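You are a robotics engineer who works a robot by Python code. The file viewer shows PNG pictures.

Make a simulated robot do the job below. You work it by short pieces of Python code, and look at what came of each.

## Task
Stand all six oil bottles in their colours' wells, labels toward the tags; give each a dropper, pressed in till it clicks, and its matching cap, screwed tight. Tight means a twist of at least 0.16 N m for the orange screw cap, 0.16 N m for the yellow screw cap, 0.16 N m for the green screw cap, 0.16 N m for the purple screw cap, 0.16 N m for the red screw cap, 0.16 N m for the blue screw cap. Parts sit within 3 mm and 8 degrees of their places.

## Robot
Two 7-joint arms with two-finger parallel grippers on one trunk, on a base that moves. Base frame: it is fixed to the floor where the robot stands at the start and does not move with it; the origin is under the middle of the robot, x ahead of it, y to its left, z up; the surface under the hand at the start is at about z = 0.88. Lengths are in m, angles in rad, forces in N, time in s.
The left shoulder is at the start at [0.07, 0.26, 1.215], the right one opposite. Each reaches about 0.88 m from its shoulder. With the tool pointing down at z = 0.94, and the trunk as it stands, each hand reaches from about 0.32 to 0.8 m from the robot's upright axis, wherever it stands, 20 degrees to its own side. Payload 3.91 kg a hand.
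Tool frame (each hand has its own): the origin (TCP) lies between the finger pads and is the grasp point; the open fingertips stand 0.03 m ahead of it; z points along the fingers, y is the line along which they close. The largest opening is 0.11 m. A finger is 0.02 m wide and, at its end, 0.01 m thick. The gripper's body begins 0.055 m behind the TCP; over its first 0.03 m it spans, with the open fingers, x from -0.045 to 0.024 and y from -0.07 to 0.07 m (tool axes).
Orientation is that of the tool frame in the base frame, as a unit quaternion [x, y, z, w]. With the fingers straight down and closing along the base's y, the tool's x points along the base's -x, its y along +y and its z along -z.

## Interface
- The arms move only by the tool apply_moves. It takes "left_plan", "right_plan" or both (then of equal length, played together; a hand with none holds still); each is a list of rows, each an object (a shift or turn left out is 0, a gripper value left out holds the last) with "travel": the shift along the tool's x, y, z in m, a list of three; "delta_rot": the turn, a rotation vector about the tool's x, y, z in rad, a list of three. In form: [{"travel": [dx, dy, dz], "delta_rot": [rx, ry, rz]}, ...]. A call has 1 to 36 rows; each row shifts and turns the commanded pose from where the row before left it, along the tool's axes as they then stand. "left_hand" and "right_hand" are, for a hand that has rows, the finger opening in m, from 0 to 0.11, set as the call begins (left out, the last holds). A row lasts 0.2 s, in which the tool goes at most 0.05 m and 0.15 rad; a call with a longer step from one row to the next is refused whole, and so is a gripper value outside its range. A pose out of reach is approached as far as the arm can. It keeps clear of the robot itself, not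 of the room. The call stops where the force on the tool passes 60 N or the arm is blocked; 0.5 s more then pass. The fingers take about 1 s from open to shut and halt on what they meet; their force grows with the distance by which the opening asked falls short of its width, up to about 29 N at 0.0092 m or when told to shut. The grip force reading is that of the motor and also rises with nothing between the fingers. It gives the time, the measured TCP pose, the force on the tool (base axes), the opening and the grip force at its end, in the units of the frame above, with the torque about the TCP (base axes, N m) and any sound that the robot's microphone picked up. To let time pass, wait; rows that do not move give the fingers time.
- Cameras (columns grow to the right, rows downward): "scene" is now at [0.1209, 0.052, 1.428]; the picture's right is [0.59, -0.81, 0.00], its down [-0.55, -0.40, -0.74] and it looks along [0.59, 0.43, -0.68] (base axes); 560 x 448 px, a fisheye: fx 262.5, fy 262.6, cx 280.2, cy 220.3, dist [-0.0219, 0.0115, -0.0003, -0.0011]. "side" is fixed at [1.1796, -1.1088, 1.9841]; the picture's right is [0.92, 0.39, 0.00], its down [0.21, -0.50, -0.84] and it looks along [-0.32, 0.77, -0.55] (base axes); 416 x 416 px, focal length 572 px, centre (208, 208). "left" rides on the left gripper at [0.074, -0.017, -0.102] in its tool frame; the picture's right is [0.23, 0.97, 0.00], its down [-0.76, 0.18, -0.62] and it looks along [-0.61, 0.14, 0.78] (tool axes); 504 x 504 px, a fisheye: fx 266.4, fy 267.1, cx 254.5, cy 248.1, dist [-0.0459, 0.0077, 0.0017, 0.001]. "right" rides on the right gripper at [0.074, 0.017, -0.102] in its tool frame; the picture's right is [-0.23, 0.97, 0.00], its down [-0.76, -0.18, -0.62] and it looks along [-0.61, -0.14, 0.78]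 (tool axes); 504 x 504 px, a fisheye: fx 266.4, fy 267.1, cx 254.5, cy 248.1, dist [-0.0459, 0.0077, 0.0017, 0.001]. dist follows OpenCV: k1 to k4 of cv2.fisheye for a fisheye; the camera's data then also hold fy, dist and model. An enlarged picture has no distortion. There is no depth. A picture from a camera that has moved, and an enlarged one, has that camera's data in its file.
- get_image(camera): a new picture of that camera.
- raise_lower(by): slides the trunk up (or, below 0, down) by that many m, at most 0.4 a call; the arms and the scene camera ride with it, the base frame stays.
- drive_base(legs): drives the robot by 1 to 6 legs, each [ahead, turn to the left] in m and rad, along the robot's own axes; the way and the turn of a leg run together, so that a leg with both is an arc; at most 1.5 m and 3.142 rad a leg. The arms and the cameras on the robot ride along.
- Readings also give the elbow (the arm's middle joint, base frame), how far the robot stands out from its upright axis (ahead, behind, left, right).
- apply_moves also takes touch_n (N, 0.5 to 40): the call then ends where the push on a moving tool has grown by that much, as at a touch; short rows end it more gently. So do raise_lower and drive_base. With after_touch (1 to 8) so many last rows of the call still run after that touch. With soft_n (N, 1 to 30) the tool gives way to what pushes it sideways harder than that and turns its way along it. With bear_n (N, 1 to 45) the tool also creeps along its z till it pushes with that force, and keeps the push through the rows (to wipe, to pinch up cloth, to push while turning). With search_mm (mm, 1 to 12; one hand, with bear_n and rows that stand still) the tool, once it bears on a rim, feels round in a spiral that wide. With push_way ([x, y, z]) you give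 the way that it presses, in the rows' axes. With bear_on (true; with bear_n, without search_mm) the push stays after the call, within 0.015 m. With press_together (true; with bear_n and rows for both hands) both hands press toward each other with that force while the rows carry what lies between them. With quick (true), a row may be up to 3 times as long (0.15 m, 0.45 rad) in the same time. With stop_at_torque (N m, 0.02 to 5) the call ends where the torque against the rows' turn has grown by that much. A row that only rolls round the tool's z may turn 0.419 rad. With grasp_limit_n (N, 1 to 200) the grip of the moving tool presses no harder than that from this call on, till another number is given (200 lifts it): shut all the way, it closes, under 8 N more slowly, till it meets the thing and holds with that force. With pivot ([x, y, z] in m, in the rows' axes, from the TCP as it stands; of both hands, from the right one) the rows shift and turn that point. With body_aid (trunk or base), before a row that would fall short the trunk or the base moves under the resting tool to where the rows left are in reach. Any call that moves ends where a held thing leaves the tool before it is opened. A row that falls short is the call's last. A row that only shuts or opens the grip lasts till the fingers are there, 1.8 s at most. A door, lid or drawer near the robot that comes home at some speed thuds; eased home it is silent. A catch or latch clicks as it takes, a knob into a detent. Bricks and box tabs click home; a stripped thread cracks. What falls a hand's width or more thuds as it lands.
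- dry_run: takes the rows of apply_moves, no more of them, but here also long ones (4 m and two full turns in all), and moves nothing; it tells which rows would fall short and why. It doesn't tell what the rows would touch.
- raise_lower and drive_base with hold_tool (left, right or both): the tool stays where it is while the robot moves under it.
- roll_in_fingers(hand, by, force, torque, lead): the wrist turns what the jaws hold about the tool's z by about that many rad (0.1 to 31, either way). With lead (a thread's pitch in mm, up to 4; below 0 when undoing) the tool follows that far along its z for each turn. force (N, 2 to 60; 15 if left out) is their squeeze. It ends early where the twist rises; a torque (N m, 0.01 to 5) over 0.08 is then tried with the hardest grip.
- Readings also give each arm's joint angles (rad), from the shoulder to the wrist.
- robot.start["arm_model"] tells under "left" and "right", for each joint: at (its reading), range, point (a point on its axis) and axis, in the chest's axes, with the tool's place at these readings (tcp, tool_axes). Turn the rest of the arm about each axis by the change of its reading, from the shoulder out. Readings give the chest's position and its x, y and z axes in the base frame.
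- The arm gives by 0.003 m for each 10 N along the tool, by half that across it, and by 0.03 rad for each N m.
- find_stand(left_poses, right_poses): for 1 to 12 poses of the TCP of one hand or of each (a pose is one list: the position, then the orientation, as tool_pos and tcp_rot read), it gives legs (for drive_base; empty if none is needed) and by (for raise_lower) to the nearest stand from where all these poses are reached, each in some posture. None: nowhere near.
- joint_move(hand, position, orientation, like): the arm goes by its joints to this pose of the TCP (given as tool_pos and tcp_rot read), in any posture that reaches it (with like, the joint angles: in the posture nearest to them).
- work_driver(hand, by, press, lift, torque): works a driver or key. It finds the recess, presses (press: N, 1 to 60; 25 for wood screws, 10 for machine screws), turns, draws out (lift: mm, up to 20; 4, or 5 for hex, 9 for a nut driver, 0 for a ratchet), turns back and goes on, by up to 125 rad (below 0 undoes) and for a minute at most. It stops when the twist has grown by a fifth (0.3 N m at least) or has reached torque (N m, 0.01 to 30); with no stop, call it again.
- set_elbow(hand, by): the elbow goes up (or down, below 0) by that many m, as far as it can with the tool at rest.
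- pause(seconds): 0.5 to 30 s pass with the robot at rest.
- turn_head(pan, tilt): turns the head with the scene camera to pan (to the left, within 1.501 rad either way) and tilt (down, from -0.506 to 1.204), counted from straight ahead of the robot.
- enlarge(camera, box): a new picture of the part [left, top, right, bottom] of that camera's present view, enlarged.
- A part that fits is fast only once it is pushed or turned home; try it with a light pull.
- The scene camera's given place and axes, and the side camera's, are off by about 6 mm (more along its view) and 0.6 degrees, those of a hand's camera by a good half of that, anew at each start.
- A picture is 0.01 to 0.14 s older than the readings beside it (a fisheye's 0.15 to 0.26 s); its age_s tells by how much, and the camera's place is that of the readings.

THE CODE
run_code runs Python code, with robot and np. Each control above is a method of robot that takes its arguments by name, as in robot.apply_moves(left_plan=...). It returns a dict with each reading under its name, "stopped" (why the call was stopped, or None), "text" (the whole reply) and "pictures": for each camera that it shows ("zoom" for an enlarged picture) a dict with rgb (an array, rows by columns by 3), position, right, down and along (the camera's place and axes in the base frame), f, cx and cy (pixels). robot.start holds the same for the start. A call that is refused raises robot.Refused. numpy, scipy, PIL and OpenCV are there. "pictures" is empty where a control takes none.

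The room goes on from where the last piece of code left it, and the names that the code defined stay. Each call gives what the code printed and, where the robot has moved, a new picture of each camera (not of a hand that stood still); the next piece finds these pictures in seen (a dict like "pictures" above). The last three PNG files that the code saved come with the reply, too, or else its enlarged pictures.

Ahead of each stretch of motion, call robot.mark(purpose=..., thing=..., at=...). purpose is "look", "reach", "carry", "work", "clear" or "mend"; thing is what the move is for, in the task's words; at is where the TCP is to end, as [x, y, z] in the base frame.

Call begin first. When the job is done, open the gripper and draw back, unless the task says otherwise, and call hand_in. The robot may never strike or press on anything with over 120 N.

Request:
begin()

```text
The code runs in /workdir/runs/start0.
time: 0.0
left_tool_pos: [0.4466, 0.4487, 1.1386]
left_tcp_rot: [0.0, 1.0, 0.0, 0.001]
left_force: [0.2, -0.4, 0.1]
left_torque: [0.02, 0.03, 0.0]
left_gripper_width: 0.1099
left_finger_force: 0.0
left_joint angles: [-0.442, 2.342, 0.436, 1.916, -1.176, 0.586, 2.377]
left_elbow: [0.2113, 0.5258, 1.4502]
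right_tool_pos: [0.4572, -0.0111, 1.2121]
right_tcp_rot: [0.0, 1.0, 0.001, 0.0]
right_force: [-0.7, 0.8, -0.4]
right_torque: [0.0, 0.01, -0.02]
right_gripper_width: 0.1098
right_finger_force: 0.0
right_joint angles: [2.484, -0.005, -2.019, 1.66, -1.019, 0.869, -3.009]
right_elbow: [0.311, -0.2295, 1.5067]
trunk travel left (down, up): [-0.725, 0.215]
robot x, y, heading: [-0.0013, -0.003, -0.001]
stands out: [0.504, 0.284, 0.607, 0.326]
chest position: [-0.0008, 0.0009, 1.2151]
chest axes: [[1.0, 0.0, -0.0002], [0.0, 1.0, -0.0002], [0.0002, 0.0002, 1.0]]
head pan, tilt: [0.632, 0.742]
at 0 s; pictures: scene, right, left, side
```

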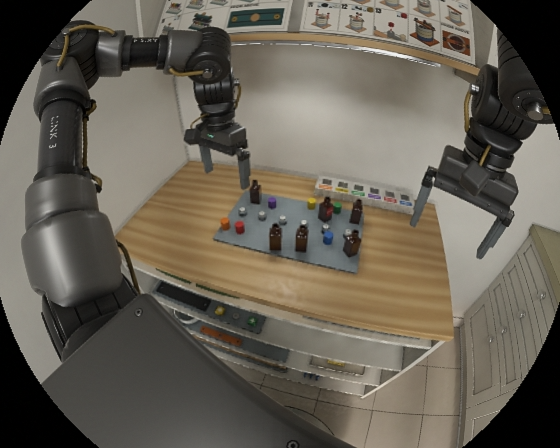

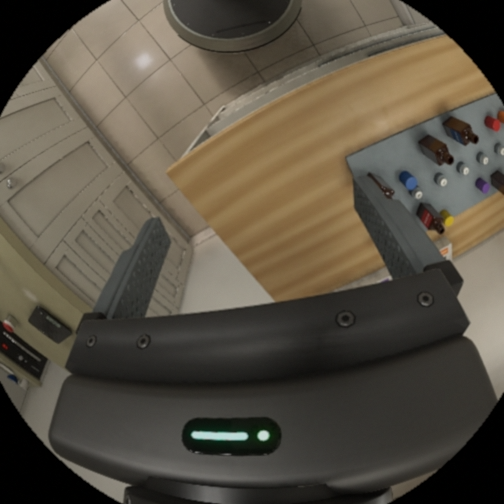

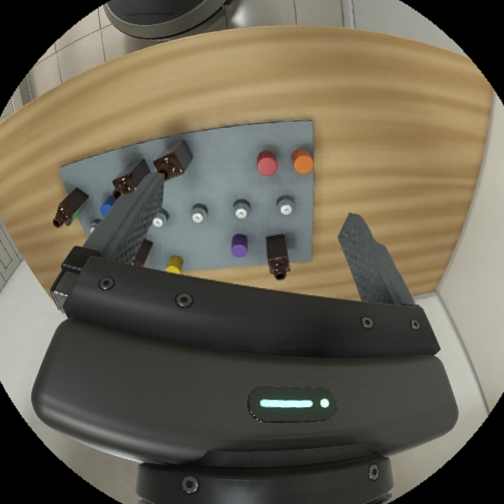

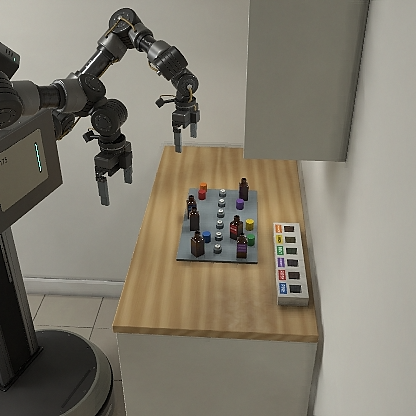

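```python
from PIL import Image
import cv2, os
print(os.getcwd())
print(robot.start.keys())
print(robot.start['pictures']['scene'].keys())
def save(p,name,scale=1):
    im=Image.fromarray(p['rgb'] if isinstance(p,dict) else p)
    if scale!=1: im=im.resize((int(im.width*scale),int(im.height*scale)),Image.LANCZOS)
    im.save(name)
r=robot.enlarge(camera='scene',box=[205,160,425,290])
print(r['text']); z0=r['pictures']['zoom']; print({k:(v if k!='rgb' else v.shape) for k,v in z0.items()})
r=robot.enlarge(camera='side',box=[165,165,325,325]); z1=r['pictures']['zoom']
r=robot.enlarge(camera='left',box=[40,100,330,300]); z2=r['pictures']['zoom']
```

```text
/workdir/runs/start0
dict_keys(['stopped', 'text', 'time', 'left_tool_pos', 'left_tcp_rot', 'left_force', 'left_torque', 'left_gripper_width', 'left_finger_force', 'left_joint angles', 'left_elbow', 'right_tool_pos', 'right_tcp_rot', 'right_force', 'right_torque', 'right_gripper_width', 'right_finger_force', 'right_joint angles', 'right_elbow', 'trunk travel left (down, up)', 'robot x, y, heading', 'stands out', 'chest position', 'chest axes', 'head pan, tilt', 'pictures', 'arm_model'])
dict_keys(['position', 'right', 'down', 'along', 'f', 'cx', 'cy', 'fy', 'dist', 'model', 'age_s', 'rgb'])
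2.27 times; it has an f, cx and cy of its own
{'position': array([0.1209, 0.052 , 1.428 ]), 'right': array([ 5.901e-01, -8.073e-01,  1.000e-04]), 'down': array([-0.5457, -0.399 , -0.7369]), 'along': array([ 0.5949,  0.4348, -0.676 ]), 'f': 594.8, 'cx': 180.1, 'cy': 266.9, 'age_s': 0.192, 'rgb': (560, 560, 3)}
at 0 s; pictures: 002_zoom.png, 003_zoom.png, 004_zoom.png
```

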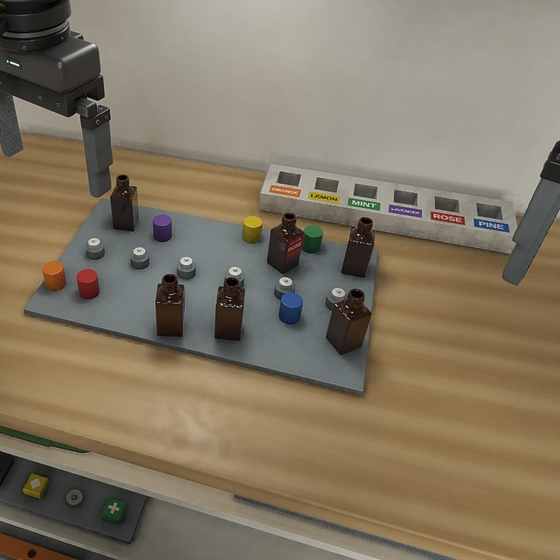

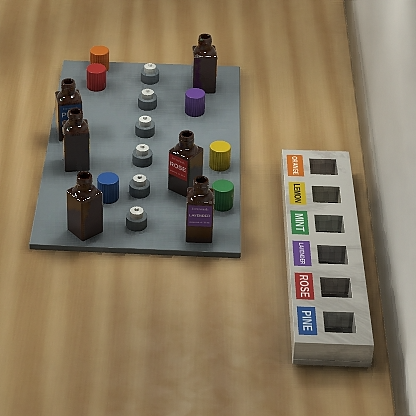

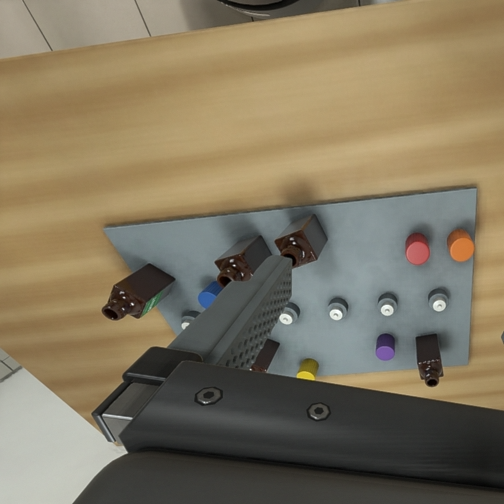

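```python
Z={}
def zoom(cam,box,name=None,scale=1.6):
    r=robot.enlarge(camera=cam,box=[int(b) for b in box]); p=r['pictures']['zoom']
    if name: 
        Z[name]=p; save(p,name+'.png',scale)
    return p
zoom('scene',[212,170,302,260],'s1')
zoom('scene',[285,178,375,268],'s2')
zoom('scene',[312,150,422,240],'s3')
```

```text
at 0 s; pictures: s1.png, s2.png, s3.png
```

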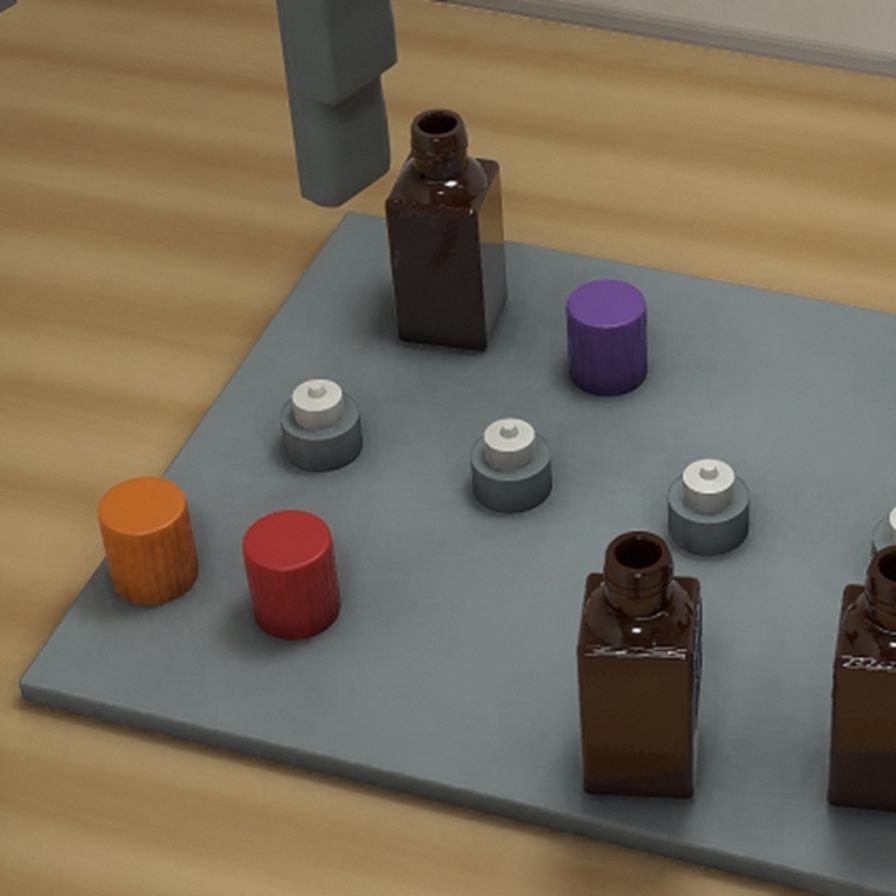

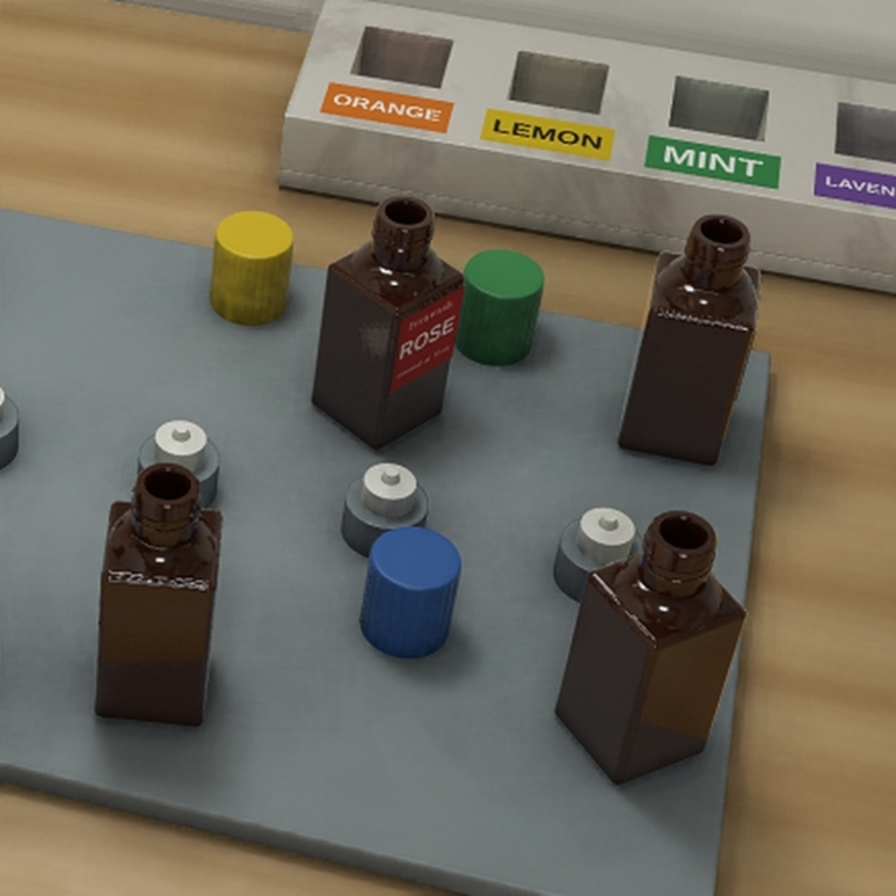

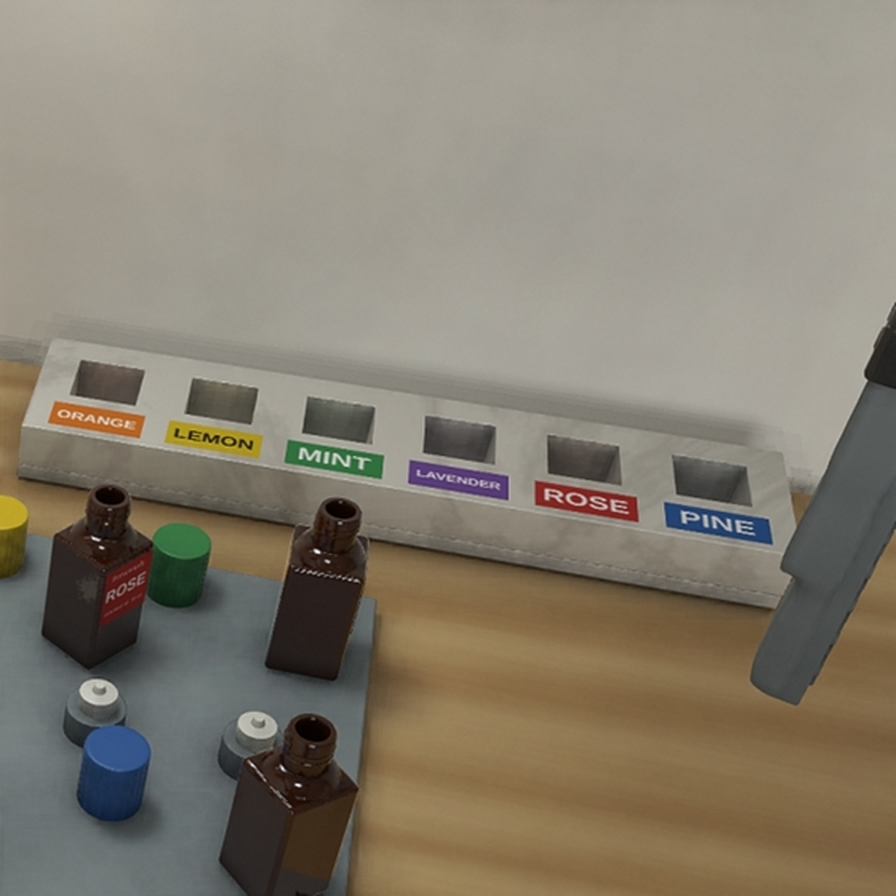

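```python
zoom('side',[173,172,263,267],'d1',2)
zoom('right',[350,90,504,244],'r1',2)
zoom('left',[180,130,330,290],'l1',2)
```

```text
at 0 s; pictures: d1.png, r1.png, l1.png
```

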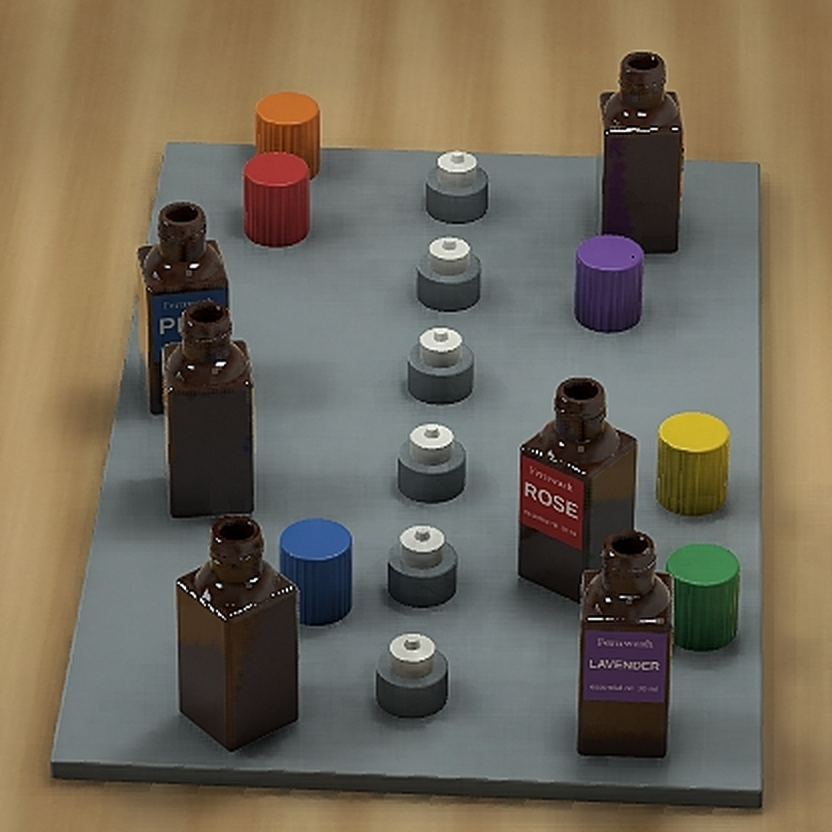

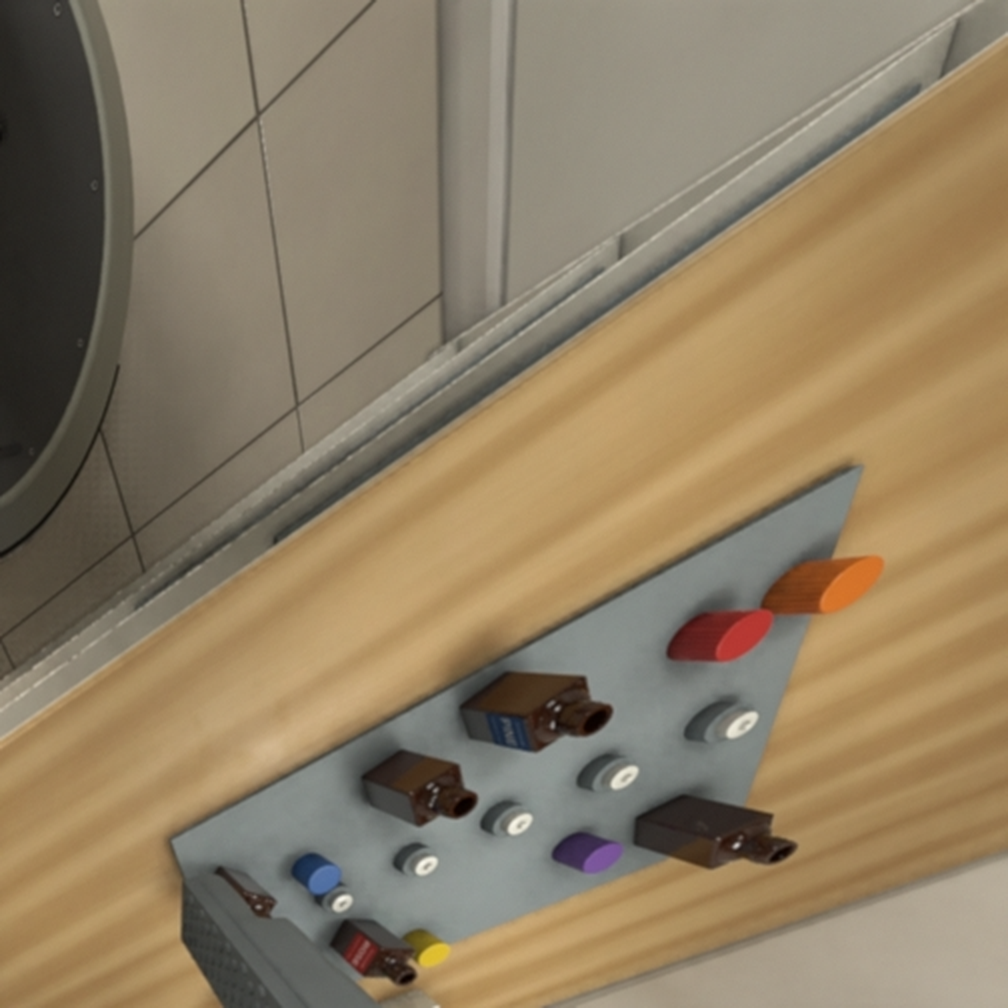

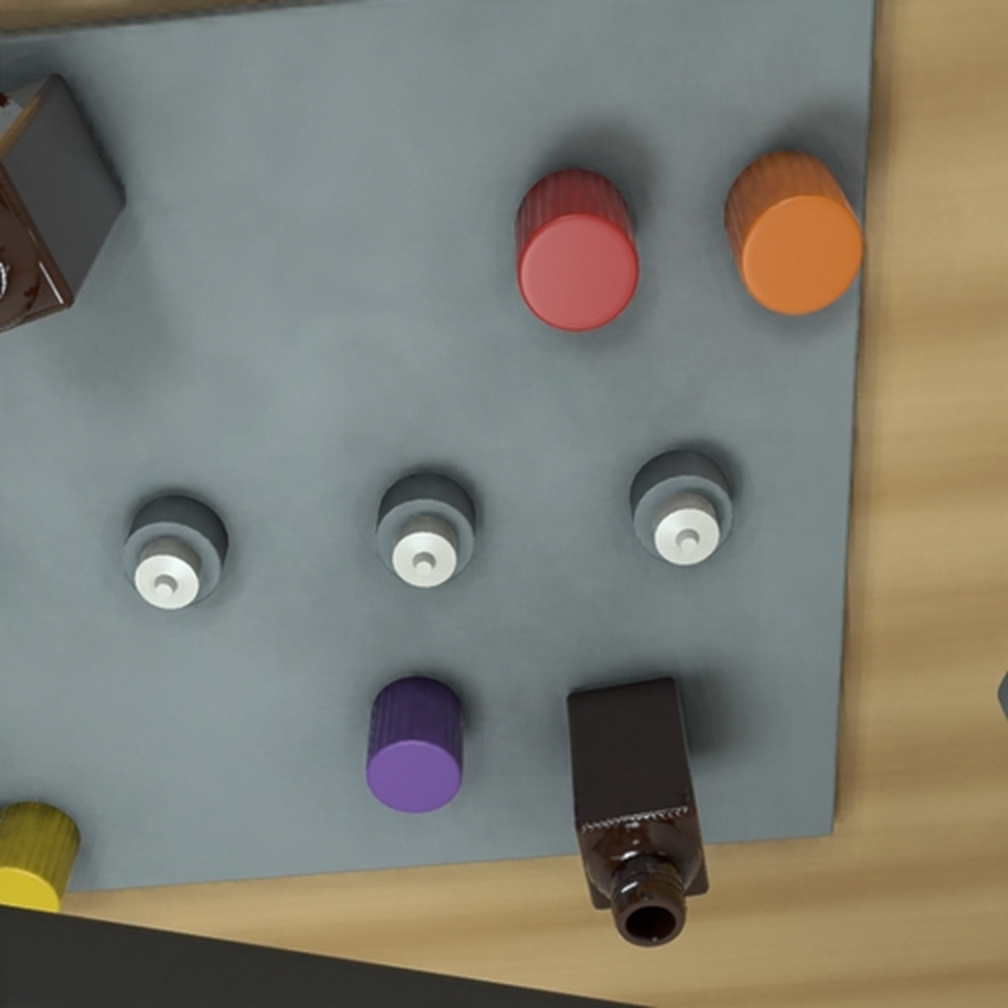

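```python
zoom('scene',[290,0,480,100],'s4',1.8)
zoom('scene',[150,0,310,80],'s5',1.6)
zoom('left',[45,130,205,290],'l2',2)
```

```text
at 0 s; pictures: s4.png, s5.png, l2.png
```

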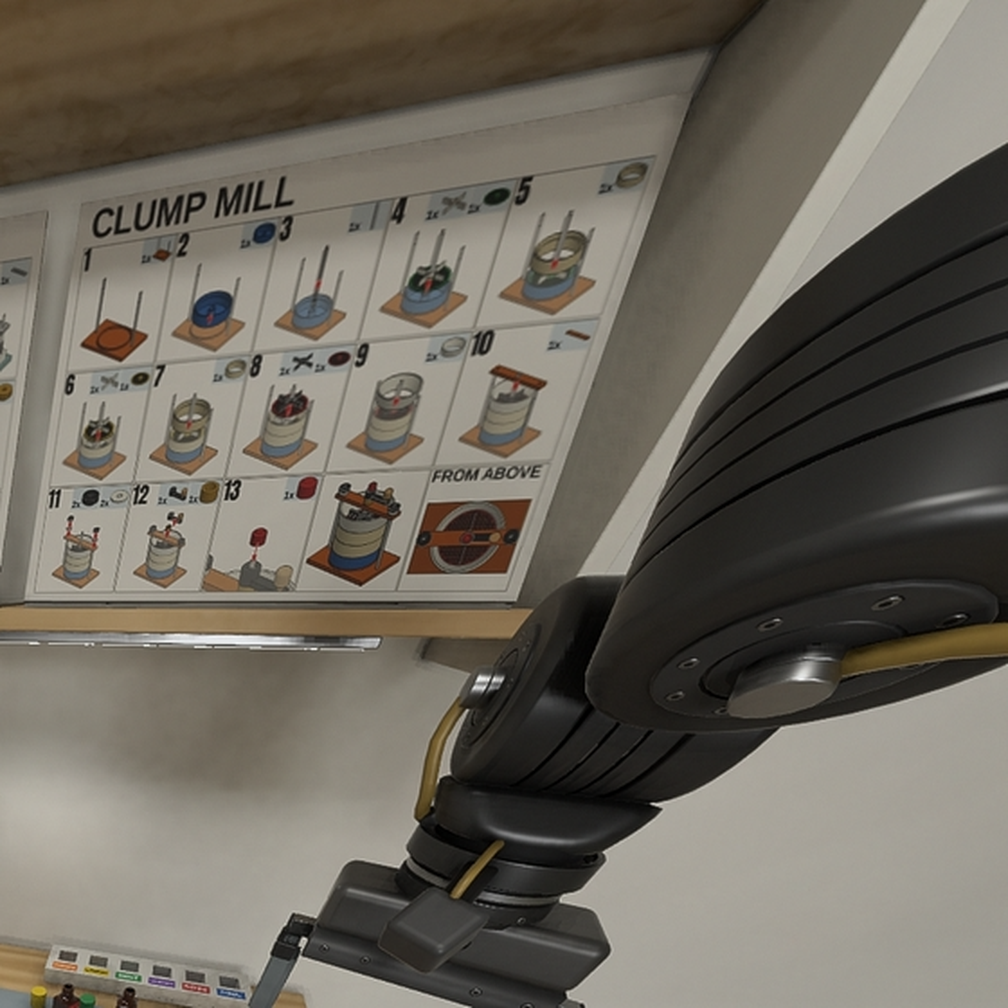

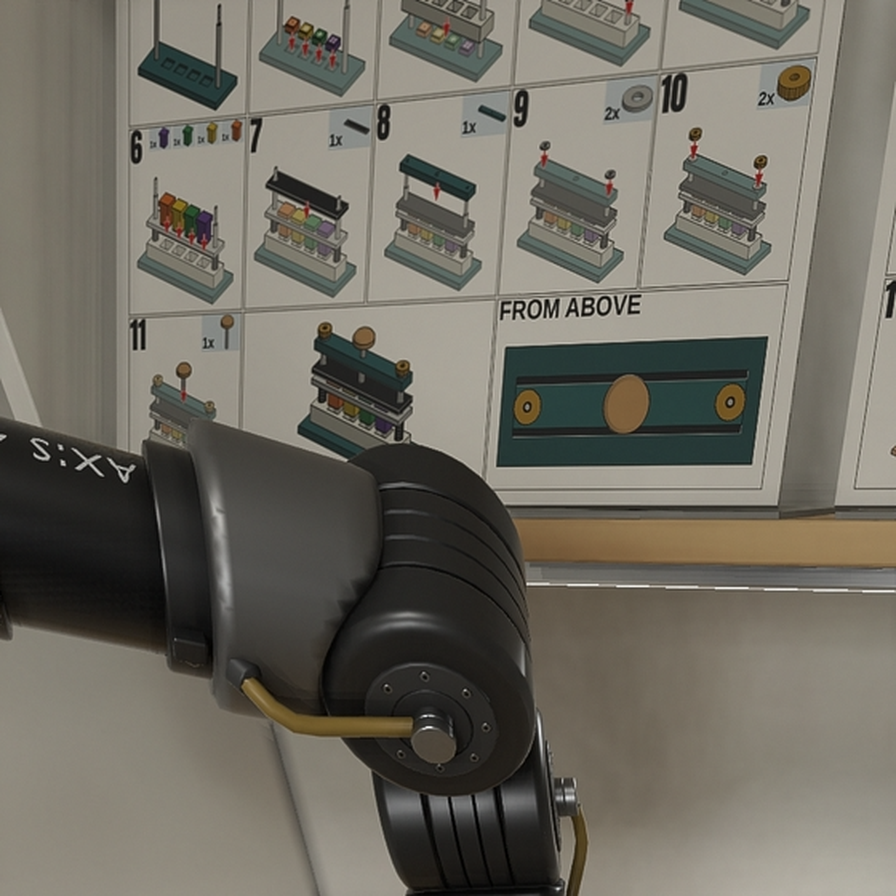

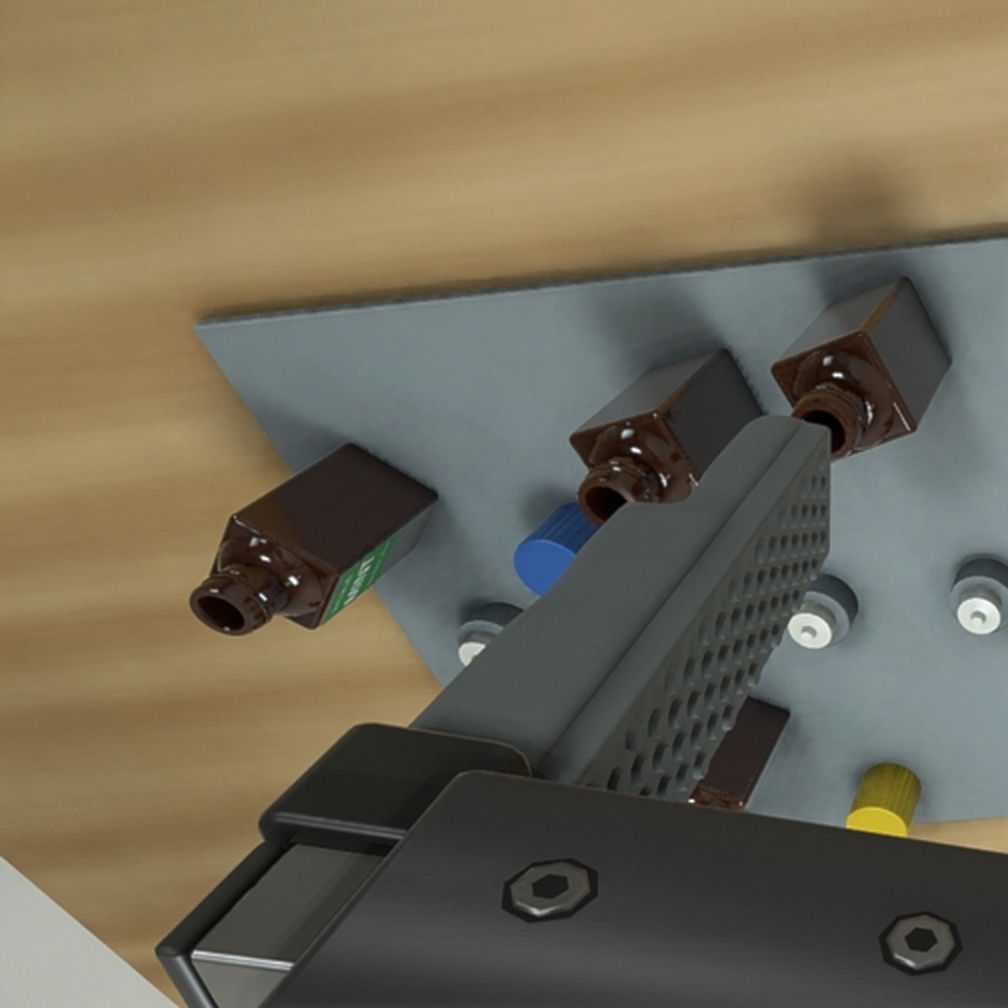

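```python
from scipy.spatial.transform import Rotation as Rot
from scipy.optimize import least_squares
np.set_printoptions(precision=4,suppress=True,linewidth=160)
SC={'s1':1.6,'s2':1.6,'s3':1.6,'d1':2,'r1':2,'l1':2,'l2':2,'s4':1.8,'s5':1.6}
CAM={k:{'s':'scene','d':'side','r':'right','l':'left'}[k[0]] for k in SC}
Z['d0']=z1; SC['d0']=1; CAM['d0']='side'
def camR(p):
    R=np.array([p['right'],p['down'],p['along']],float).T
    u,s,vt=np.linalg.svd(R); return u@vt
def pix(name,uv):
    s=SC[name]; return (np.array(uv,float)+0.5)/s-0.5
def ray(name,uv):
    p=Z[name]; u,v=pix(name,uv)
    d=camR(p)@np.array([(u-p['cx'])/p['f'],(v-p['cy'])/p['f'],1]); return np.array(p['position']),d/np.linalg.norm(d)
def tri(obs):
    A=np.zeros((3,3));b=np.zeros(3);rs=[]
    for n,uv in obs:
        o,d=ray(n,uv);M=np.eye(3)-np.outer(d,d);A+=M;b+=M@o;rs.append((o,M))
    x=np.linalg.solve(A,b); return x,[round(1000*np.linalg.norm(M@(x-o)),1) for o,M in rs]
for k in Z: print(k,{a:b for a,b in Z[k].items() if a!='rgb'},Z[k]['rgb'].shape)
OBS={
'D1':[('s1',(317,388)),('d1',(457,156)),('l1',(688,543)),('r1',(743,722))],
'D2':[('s1',(509,428)),('d1',(449,243)),('l1',(424,567)),('r1',(627,774))],
'D3':[('s1',(709,468)),('d1',(441,333)),('l1',(164,588)),('r1',(520,823))],
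'D4':[('s2',(181,431)),('d1',(432,429)),('r1',(426,863)),('l2',(809,632))],
'D5':[('s2',(391,473)),('d1',(422,531)),('r1',(342,902))],
'D6':[('s2',(607,518)),('d1',(412,640))],
'c_orange':[('s1',(143,506)),('d1',(287,108)),('l1',(802,254)),('r1',(851,585))],
'c_red':[('s1',(288,540)),('d1',(276,170)),('l1',(578,272)),('r1',(743,635))],
'c_purple':[('s1',(606,304)),('d1',(609,254)),('l1',(414,775)),('r1',(602,856))],
'c_yellow':[('s2',(254,234)),('d1',(694,433)),('r1',(433,953))],
'c_green':[('s2',(503,274)),('d1',(703,566))],
'c_blue':[('s2',(415,556)),('d1',(316,540)),('r1',(324,879))],
'bA':[('s1',(437,124)),('d1',(643,63)),('l1',(649,920)),('r1',(778,851))],
'bPine':[('s1',(638,553)),('d1',(181,213)),('r1',(597,718))],
'bB':[('s2',(167,484)),('d1',(207,314)),('r1',(463,803))],
'bMint':[('s2',(683,532)),('d1',(237,528)),('l2',(219,607))],
'bRose':[('s2',(404,213)),('d1',(580,389)),('r1',(404,975))],
'bLav':[('s2',(723,233)),('d1',(628,545))],
'm1':[('s1',(21,684)),('d1',(166,142)),('r1',(861,465))],
'm2':[('s1',(349,211)),('d1',(759,163)),('l1',(832,834))],
'm3':[('s2',(769,352)),('d1',(761,792))],
'm4':[('d1',(51,763)),('r1',(170,840)),('l2',(194,326))],
}
for k,o in OBS.items(): print(k,*tri(o))
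zoom('side',[255,215,325,285],'d2',2); SC['d2']=2;CAM['d2']='side'
zoom('side',[255,250,325,320],'d3',2); SC['d3']=2;CAM['d3']='side'
```

```text
s1 {'position': array([0.1209, 0.052 , 1.428 ]), 'right': array([ 0.5901, -0.8073,  0.0001]), 'down': array([-0.5457, -0.399 , -0.7369]), 'along': array([ 0.5949,  0.4348, -0.676 ]), 'f': 1576.4, 'cx': 426.4, 'cy': 313.4, 'age_s': 0.192} (560, 560, 3)
s2 {'position': array([0.1209, 0.052 , 1.428 ]), 'right': array([ 0.5901, -0.8073,  0.0001]), 'down': array([-0.5457, -0.399 , -0.7369]), 'along': array([ 0.5949,  0.4348, -0.676 ]), 'f': 1533.1, 'cx': -28.6, 'cy': 262.9, 'age_s': 0.192} (560, 560, 3)
s3 {'position': array([0.1209, 0.052 , 1.428 ]), 'right': array([ 0.5901, -0.8073,  0.0001]), 'down': array([-0.5457, -0.399 , -0.7369]), 'along': array([ 0.5949,  0.4348, -0.676 ]), 'f': 1119.9, 'cx': -137.1, 'cy': 405.2, 'age_s': 0.192} (560, 560, 3)
d1 {'position': array([ 1.1796, -1.1088,  1.9841]), 'right': array([0.9223, 0.3866, 0.    ]), 'down': array([ 0.2115, -0.5046, -0.837 ]), 'along': array([-0.3236,  0.7719, -0.5472]), 'f': 2502.5, 'cx': 164.2, 'cy': 157.6, 'age_s': 0.057} (416, 416, 3)
r1 {'position': array([0.3836, 0.0055, 1.3109]), 'right': array([ 0.2275,  0.9737, -0.0011]), 'down': array([ 0.7619, -0.1773,  0.623 ]), 'along': array([ 0.6064, -0.1427, -0.7823]), 'f': 236.8, 'cx': -4.0, 'cy': 507.6, 'age_s': 0.25} (504, 504, 3)
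l1 {'position': array([0.3726, 0.4327, 1.2393]), 'right': array([-0.2259,  0.9741,  0.0017]), 'down': array([0.7617, 0.1756, 0.6236]), 'along': array([ 0.6072,  0.1421, -0.7817]), 'f': 765.3, 'cx': 250.1, 'cy': 378.7, 'age_s': 0.208} (504, 504, 3)
s4 {'position': array([0.1209, 0.052 , 1.428 ]), 'right': array([ 0.5901, -0.8073,  0.0001]), 'down': array([-0.5457, -0.399 , -0.7369]), 'along': array([ 0.5949,  0.4348, -0.676 ]), 'f': 266.2, 'cx': -11.0, 'cy': 570.6, 'age_s': 0.192} (560, 560, 3)
s5 {'position': array([0.1209, 0.052 , 1.428 ]), 'right': array([ 0.5901, -0.8073,  0.0001]), 'down': array([-0.5457, -0.399 , -0.7369]), 'along': array([ 0.5949,  0.4348, -0.676 ]), 'f': 606.4, 'cx': 466.2, 'cy': 855.8, 'age_s': 0.192} (560, 560, 3)
l2 {'position': array([0.3726, 0.4327, 1.2393]), 'right': array([-0.2259,  0.9741,  0.0017]), 'down': array([0.7617, 0.1756, 0.6236]), 'along': array([ 0.6072,  0.1421, -0.7817]), 'f': 511.8, 'cx': 600.9, 'cy': 366.7, 'age_s': 0.208} (504, 504, 3)
d0 {'position': array([ 1.1796, -1.1088,  1.9841]), 'right': array([0.9223, 0.3866, 0.    ]), 'down': array([ 0.2115, -0.5046, -0.837 ]), 'along': array([-0.3236,  0.7719, -0.5472]), 'f': 1485.8, 'cx': 111.8, 'cy': 111.8, 'age_s': 0.057} (416, 416, 3)
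D1 [0.5514 0.5187 0.914 ] [np.float64(8.3), np.float64(7.2), np.float64(3.2), np.float64(0.6)]
D2 [0.5724 0.457  0.9138] [np.float64(8.4), np.float64(6.7), np.float64(3.1), np.float64(0.5)]
D3 [0.5939 0.3946 0.9137] [np.float64(7.8), np.float64(7.0), np.float64(3.6), np.float64(0.7)]
D4 [0.6143 0.3327 0.9129] [np.float64(7.7), np.float64(7.5), np.float64(1.0), np.float64(3.8)]
D5 [0.6348 0.2669 0.9171] [np.float64(6.2), np.float64(6.9), np.float64(1.3)]
D6 [0.6564 0.2051 0.9172] [np.float64(6.1), np.float64(6.1)]
c_orange [0.476  0.5194 0.9201] [np.float64(9.2), np.float64(6.2), np.float64(3.6), np.float64(2.1)]
c_red [0.4905 0.4742 0.9192] [np.float64(8.8), np.float64(6.1), np.float64(3.5), np.float64(1.4)]
c_purple [0.6364 0.4672 0.9181] [np.float64(8.3), np.float64(6.8), np.float64(3.6), np.float64(1.0)]
c_yellow [0.7077 0.3596 0.9206] [np.float64(6.8), np.float64(6.7), np.float64(1.0)]
c_green [0.7385 0.2815 0.9206] [np.float64(6.5), np.float64(6.5)]
c_blue [0.604  0.2426 0.9219] [np.float64(6.5), np.float64(5.6), np.float64(1.1)]
bA [0.6272 0.5273 0.97  ] [np.float64(8.0), np.float64(7.5), np.float64(3.5), np.float64(1.1)]
bPine [0.5032 0.3496 0.9748] [np.float64(7.5), np.float64(6.1), np.float64(1.8)]
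bB [0.5398 0.291  0.9737] [np.float64(6.8), np.float64(6.2), np.float64(1.4)]
bMint [0.6042 0.1733 0.9706] [np.float64(7.0), np.float64(7.0), np.float64(3.8)]
bRose [0.6838 0.2968 0.9727] [np.float64(6.4), np.float64(7.3), np.float64(1.3)]
bLav [0.7325 0.2138 0.9732] [np.float64(6.6), np.float64(6.6)]
m1 [0.4209 0.515  0.8934] [np.float64(8.4), np.float64(6.8), np.float64(1.6)]
m2 [0.6545 0.6003 0.8884] [np.float64(8.5), np.float64(7.9), np.float64(3.3)]
m3 [0.7884 0.2028 0.8913] [np.float64(6.0), np.float64(6.0)]
m4 [0.5535 0.1288 0.8887] [np.float64(3.1), np.float64(3.3), np.float64(2.2)]
at 0 s; pictures: d2.png, d3.png
```

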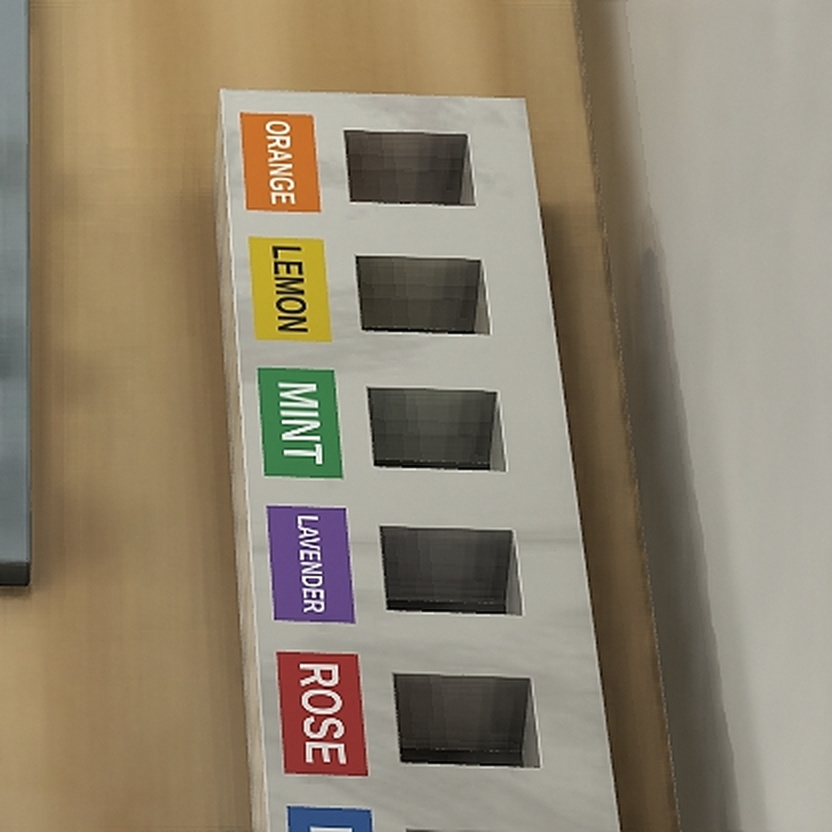

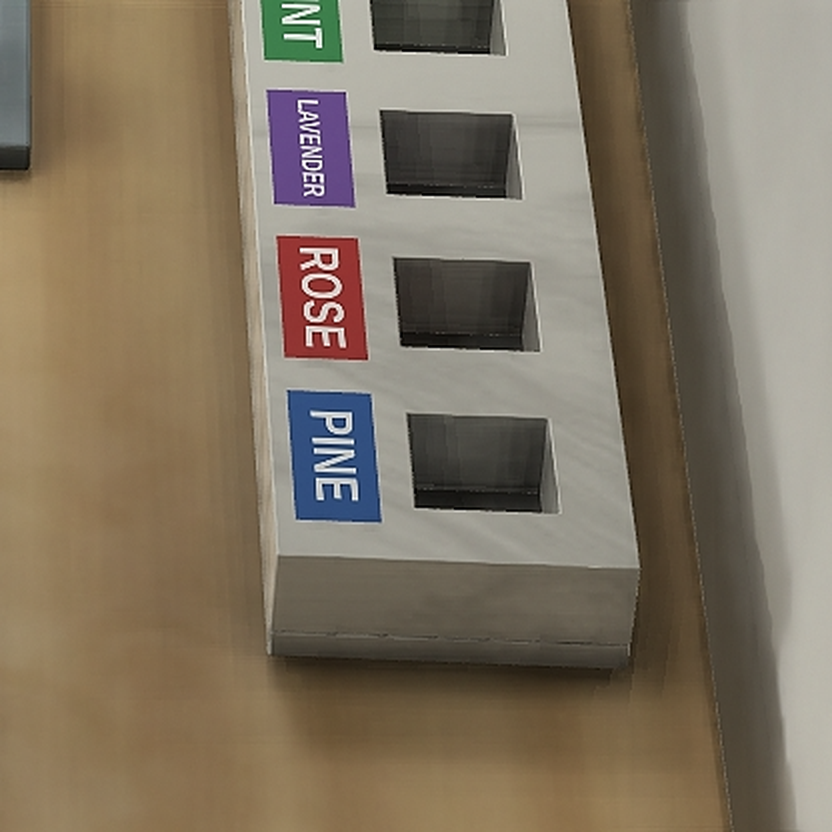

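```python
def zm(cam,box,name,scale=1.6):
    SC[name]=scale;CAM[name]=cam; return zoom(cam,box,name,scale)
zm('scene',[312,165,372,225],'s6')
zm('scene',[362,170,422,230],'s7')
zm('side',[85,100,205,220],'d4',2.2)
print(robot.start['arm_model'])
```

```text
{'left': {'at': [-0.4407, 2.34153, 0.43686, 1.91602, -1.1767, 0.58695, 2.37714], 'range': [[-1.15192, 2.96706], [-0.40143, 2.56563], [-2.56563, 2.56563], [0.03491, 2.51327], [-1.46608, 1.46608], [-2.00713, 2.00713], [-3.00197, 3.00197]], 'point': [[0.0698, 0.1875, 0.0001], [0.0698, 0.2599, 0.0001], [0.1035, 0.3413, 0.0717], [0.2117, 0.5222, 0.2351], [0.4142, 0.4193, 0.1784], [0.4453, 0.4491, 0.1139], [0.4454, 0.4491, 0.0589]], 'axis': [[0.0, -1.0, -0.0002], [0.9045, 0.0001, -0.4265], [-0.2971, -0.7173, -0.6302], [0.1054, 0.6313, -0.7683], [-0.6008, -0.5752, -0.5551], [-0.6912, 0.7226, -0.0007], [-0.0016, -0.0006, 1.0]], 'slides': [False, False, False, False, False, False, False], 'tcp': [0.4456, 0.4492, -0.0761], 'tool_axes': [[-1.0, 0.0013, -0.0016], [0.0013, 1.0, 0.0006], [0.0016, 0.0006, -1.0]]}, 'right': {'at': [2.4836, -0.00471, -2.01847, 1.65963, -1.0198, 0.8697, -3.00965], 'range': [[-1.15192, 2.96706], [-0.40143, 2.56563], [-2.56563, 2.56563], [0.03491, 2.51327], [-1.46608, 1.46608], [-2.00713, 2.00713], [-3.00197, 3.00197]], 'point': [[0.0698, -0.188, 0.0], [0.0698, -0.2604, 0.0], [0.1392, -0.2599, 0.0899], [0.3117, -0.2307, 0.2911], [0.3975, -0.0198, 0.2366], [0.4563, -0.0119, 0.1866], [0.4563, -0.0119, 0.1316]], 'axis': [[0.0, -1.0, -0.0002], [0.7913, 0.0001, -0.6115], [0.6114, 0.0046, 0.7913], [-0.7146, 0.4328, 0.5496], [0.6392, 0.0846, 0.7644], [-0.1319, 0.9913, 0.0006], [0.0003, 0.0007, -1.0]], 'slides': [False, False, False, False, False, False, False], 'tcp': [0.4563, -0.0118, -0.0034], 'tool_axes':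 [[-1.0, -0.0004, -0.0003], [-0.0004, 1.0, 0.0007], [0.0003, 0.0007, -1.0]]}}
at 0 s; pictures: s6.png, s7.png, d4.png
```

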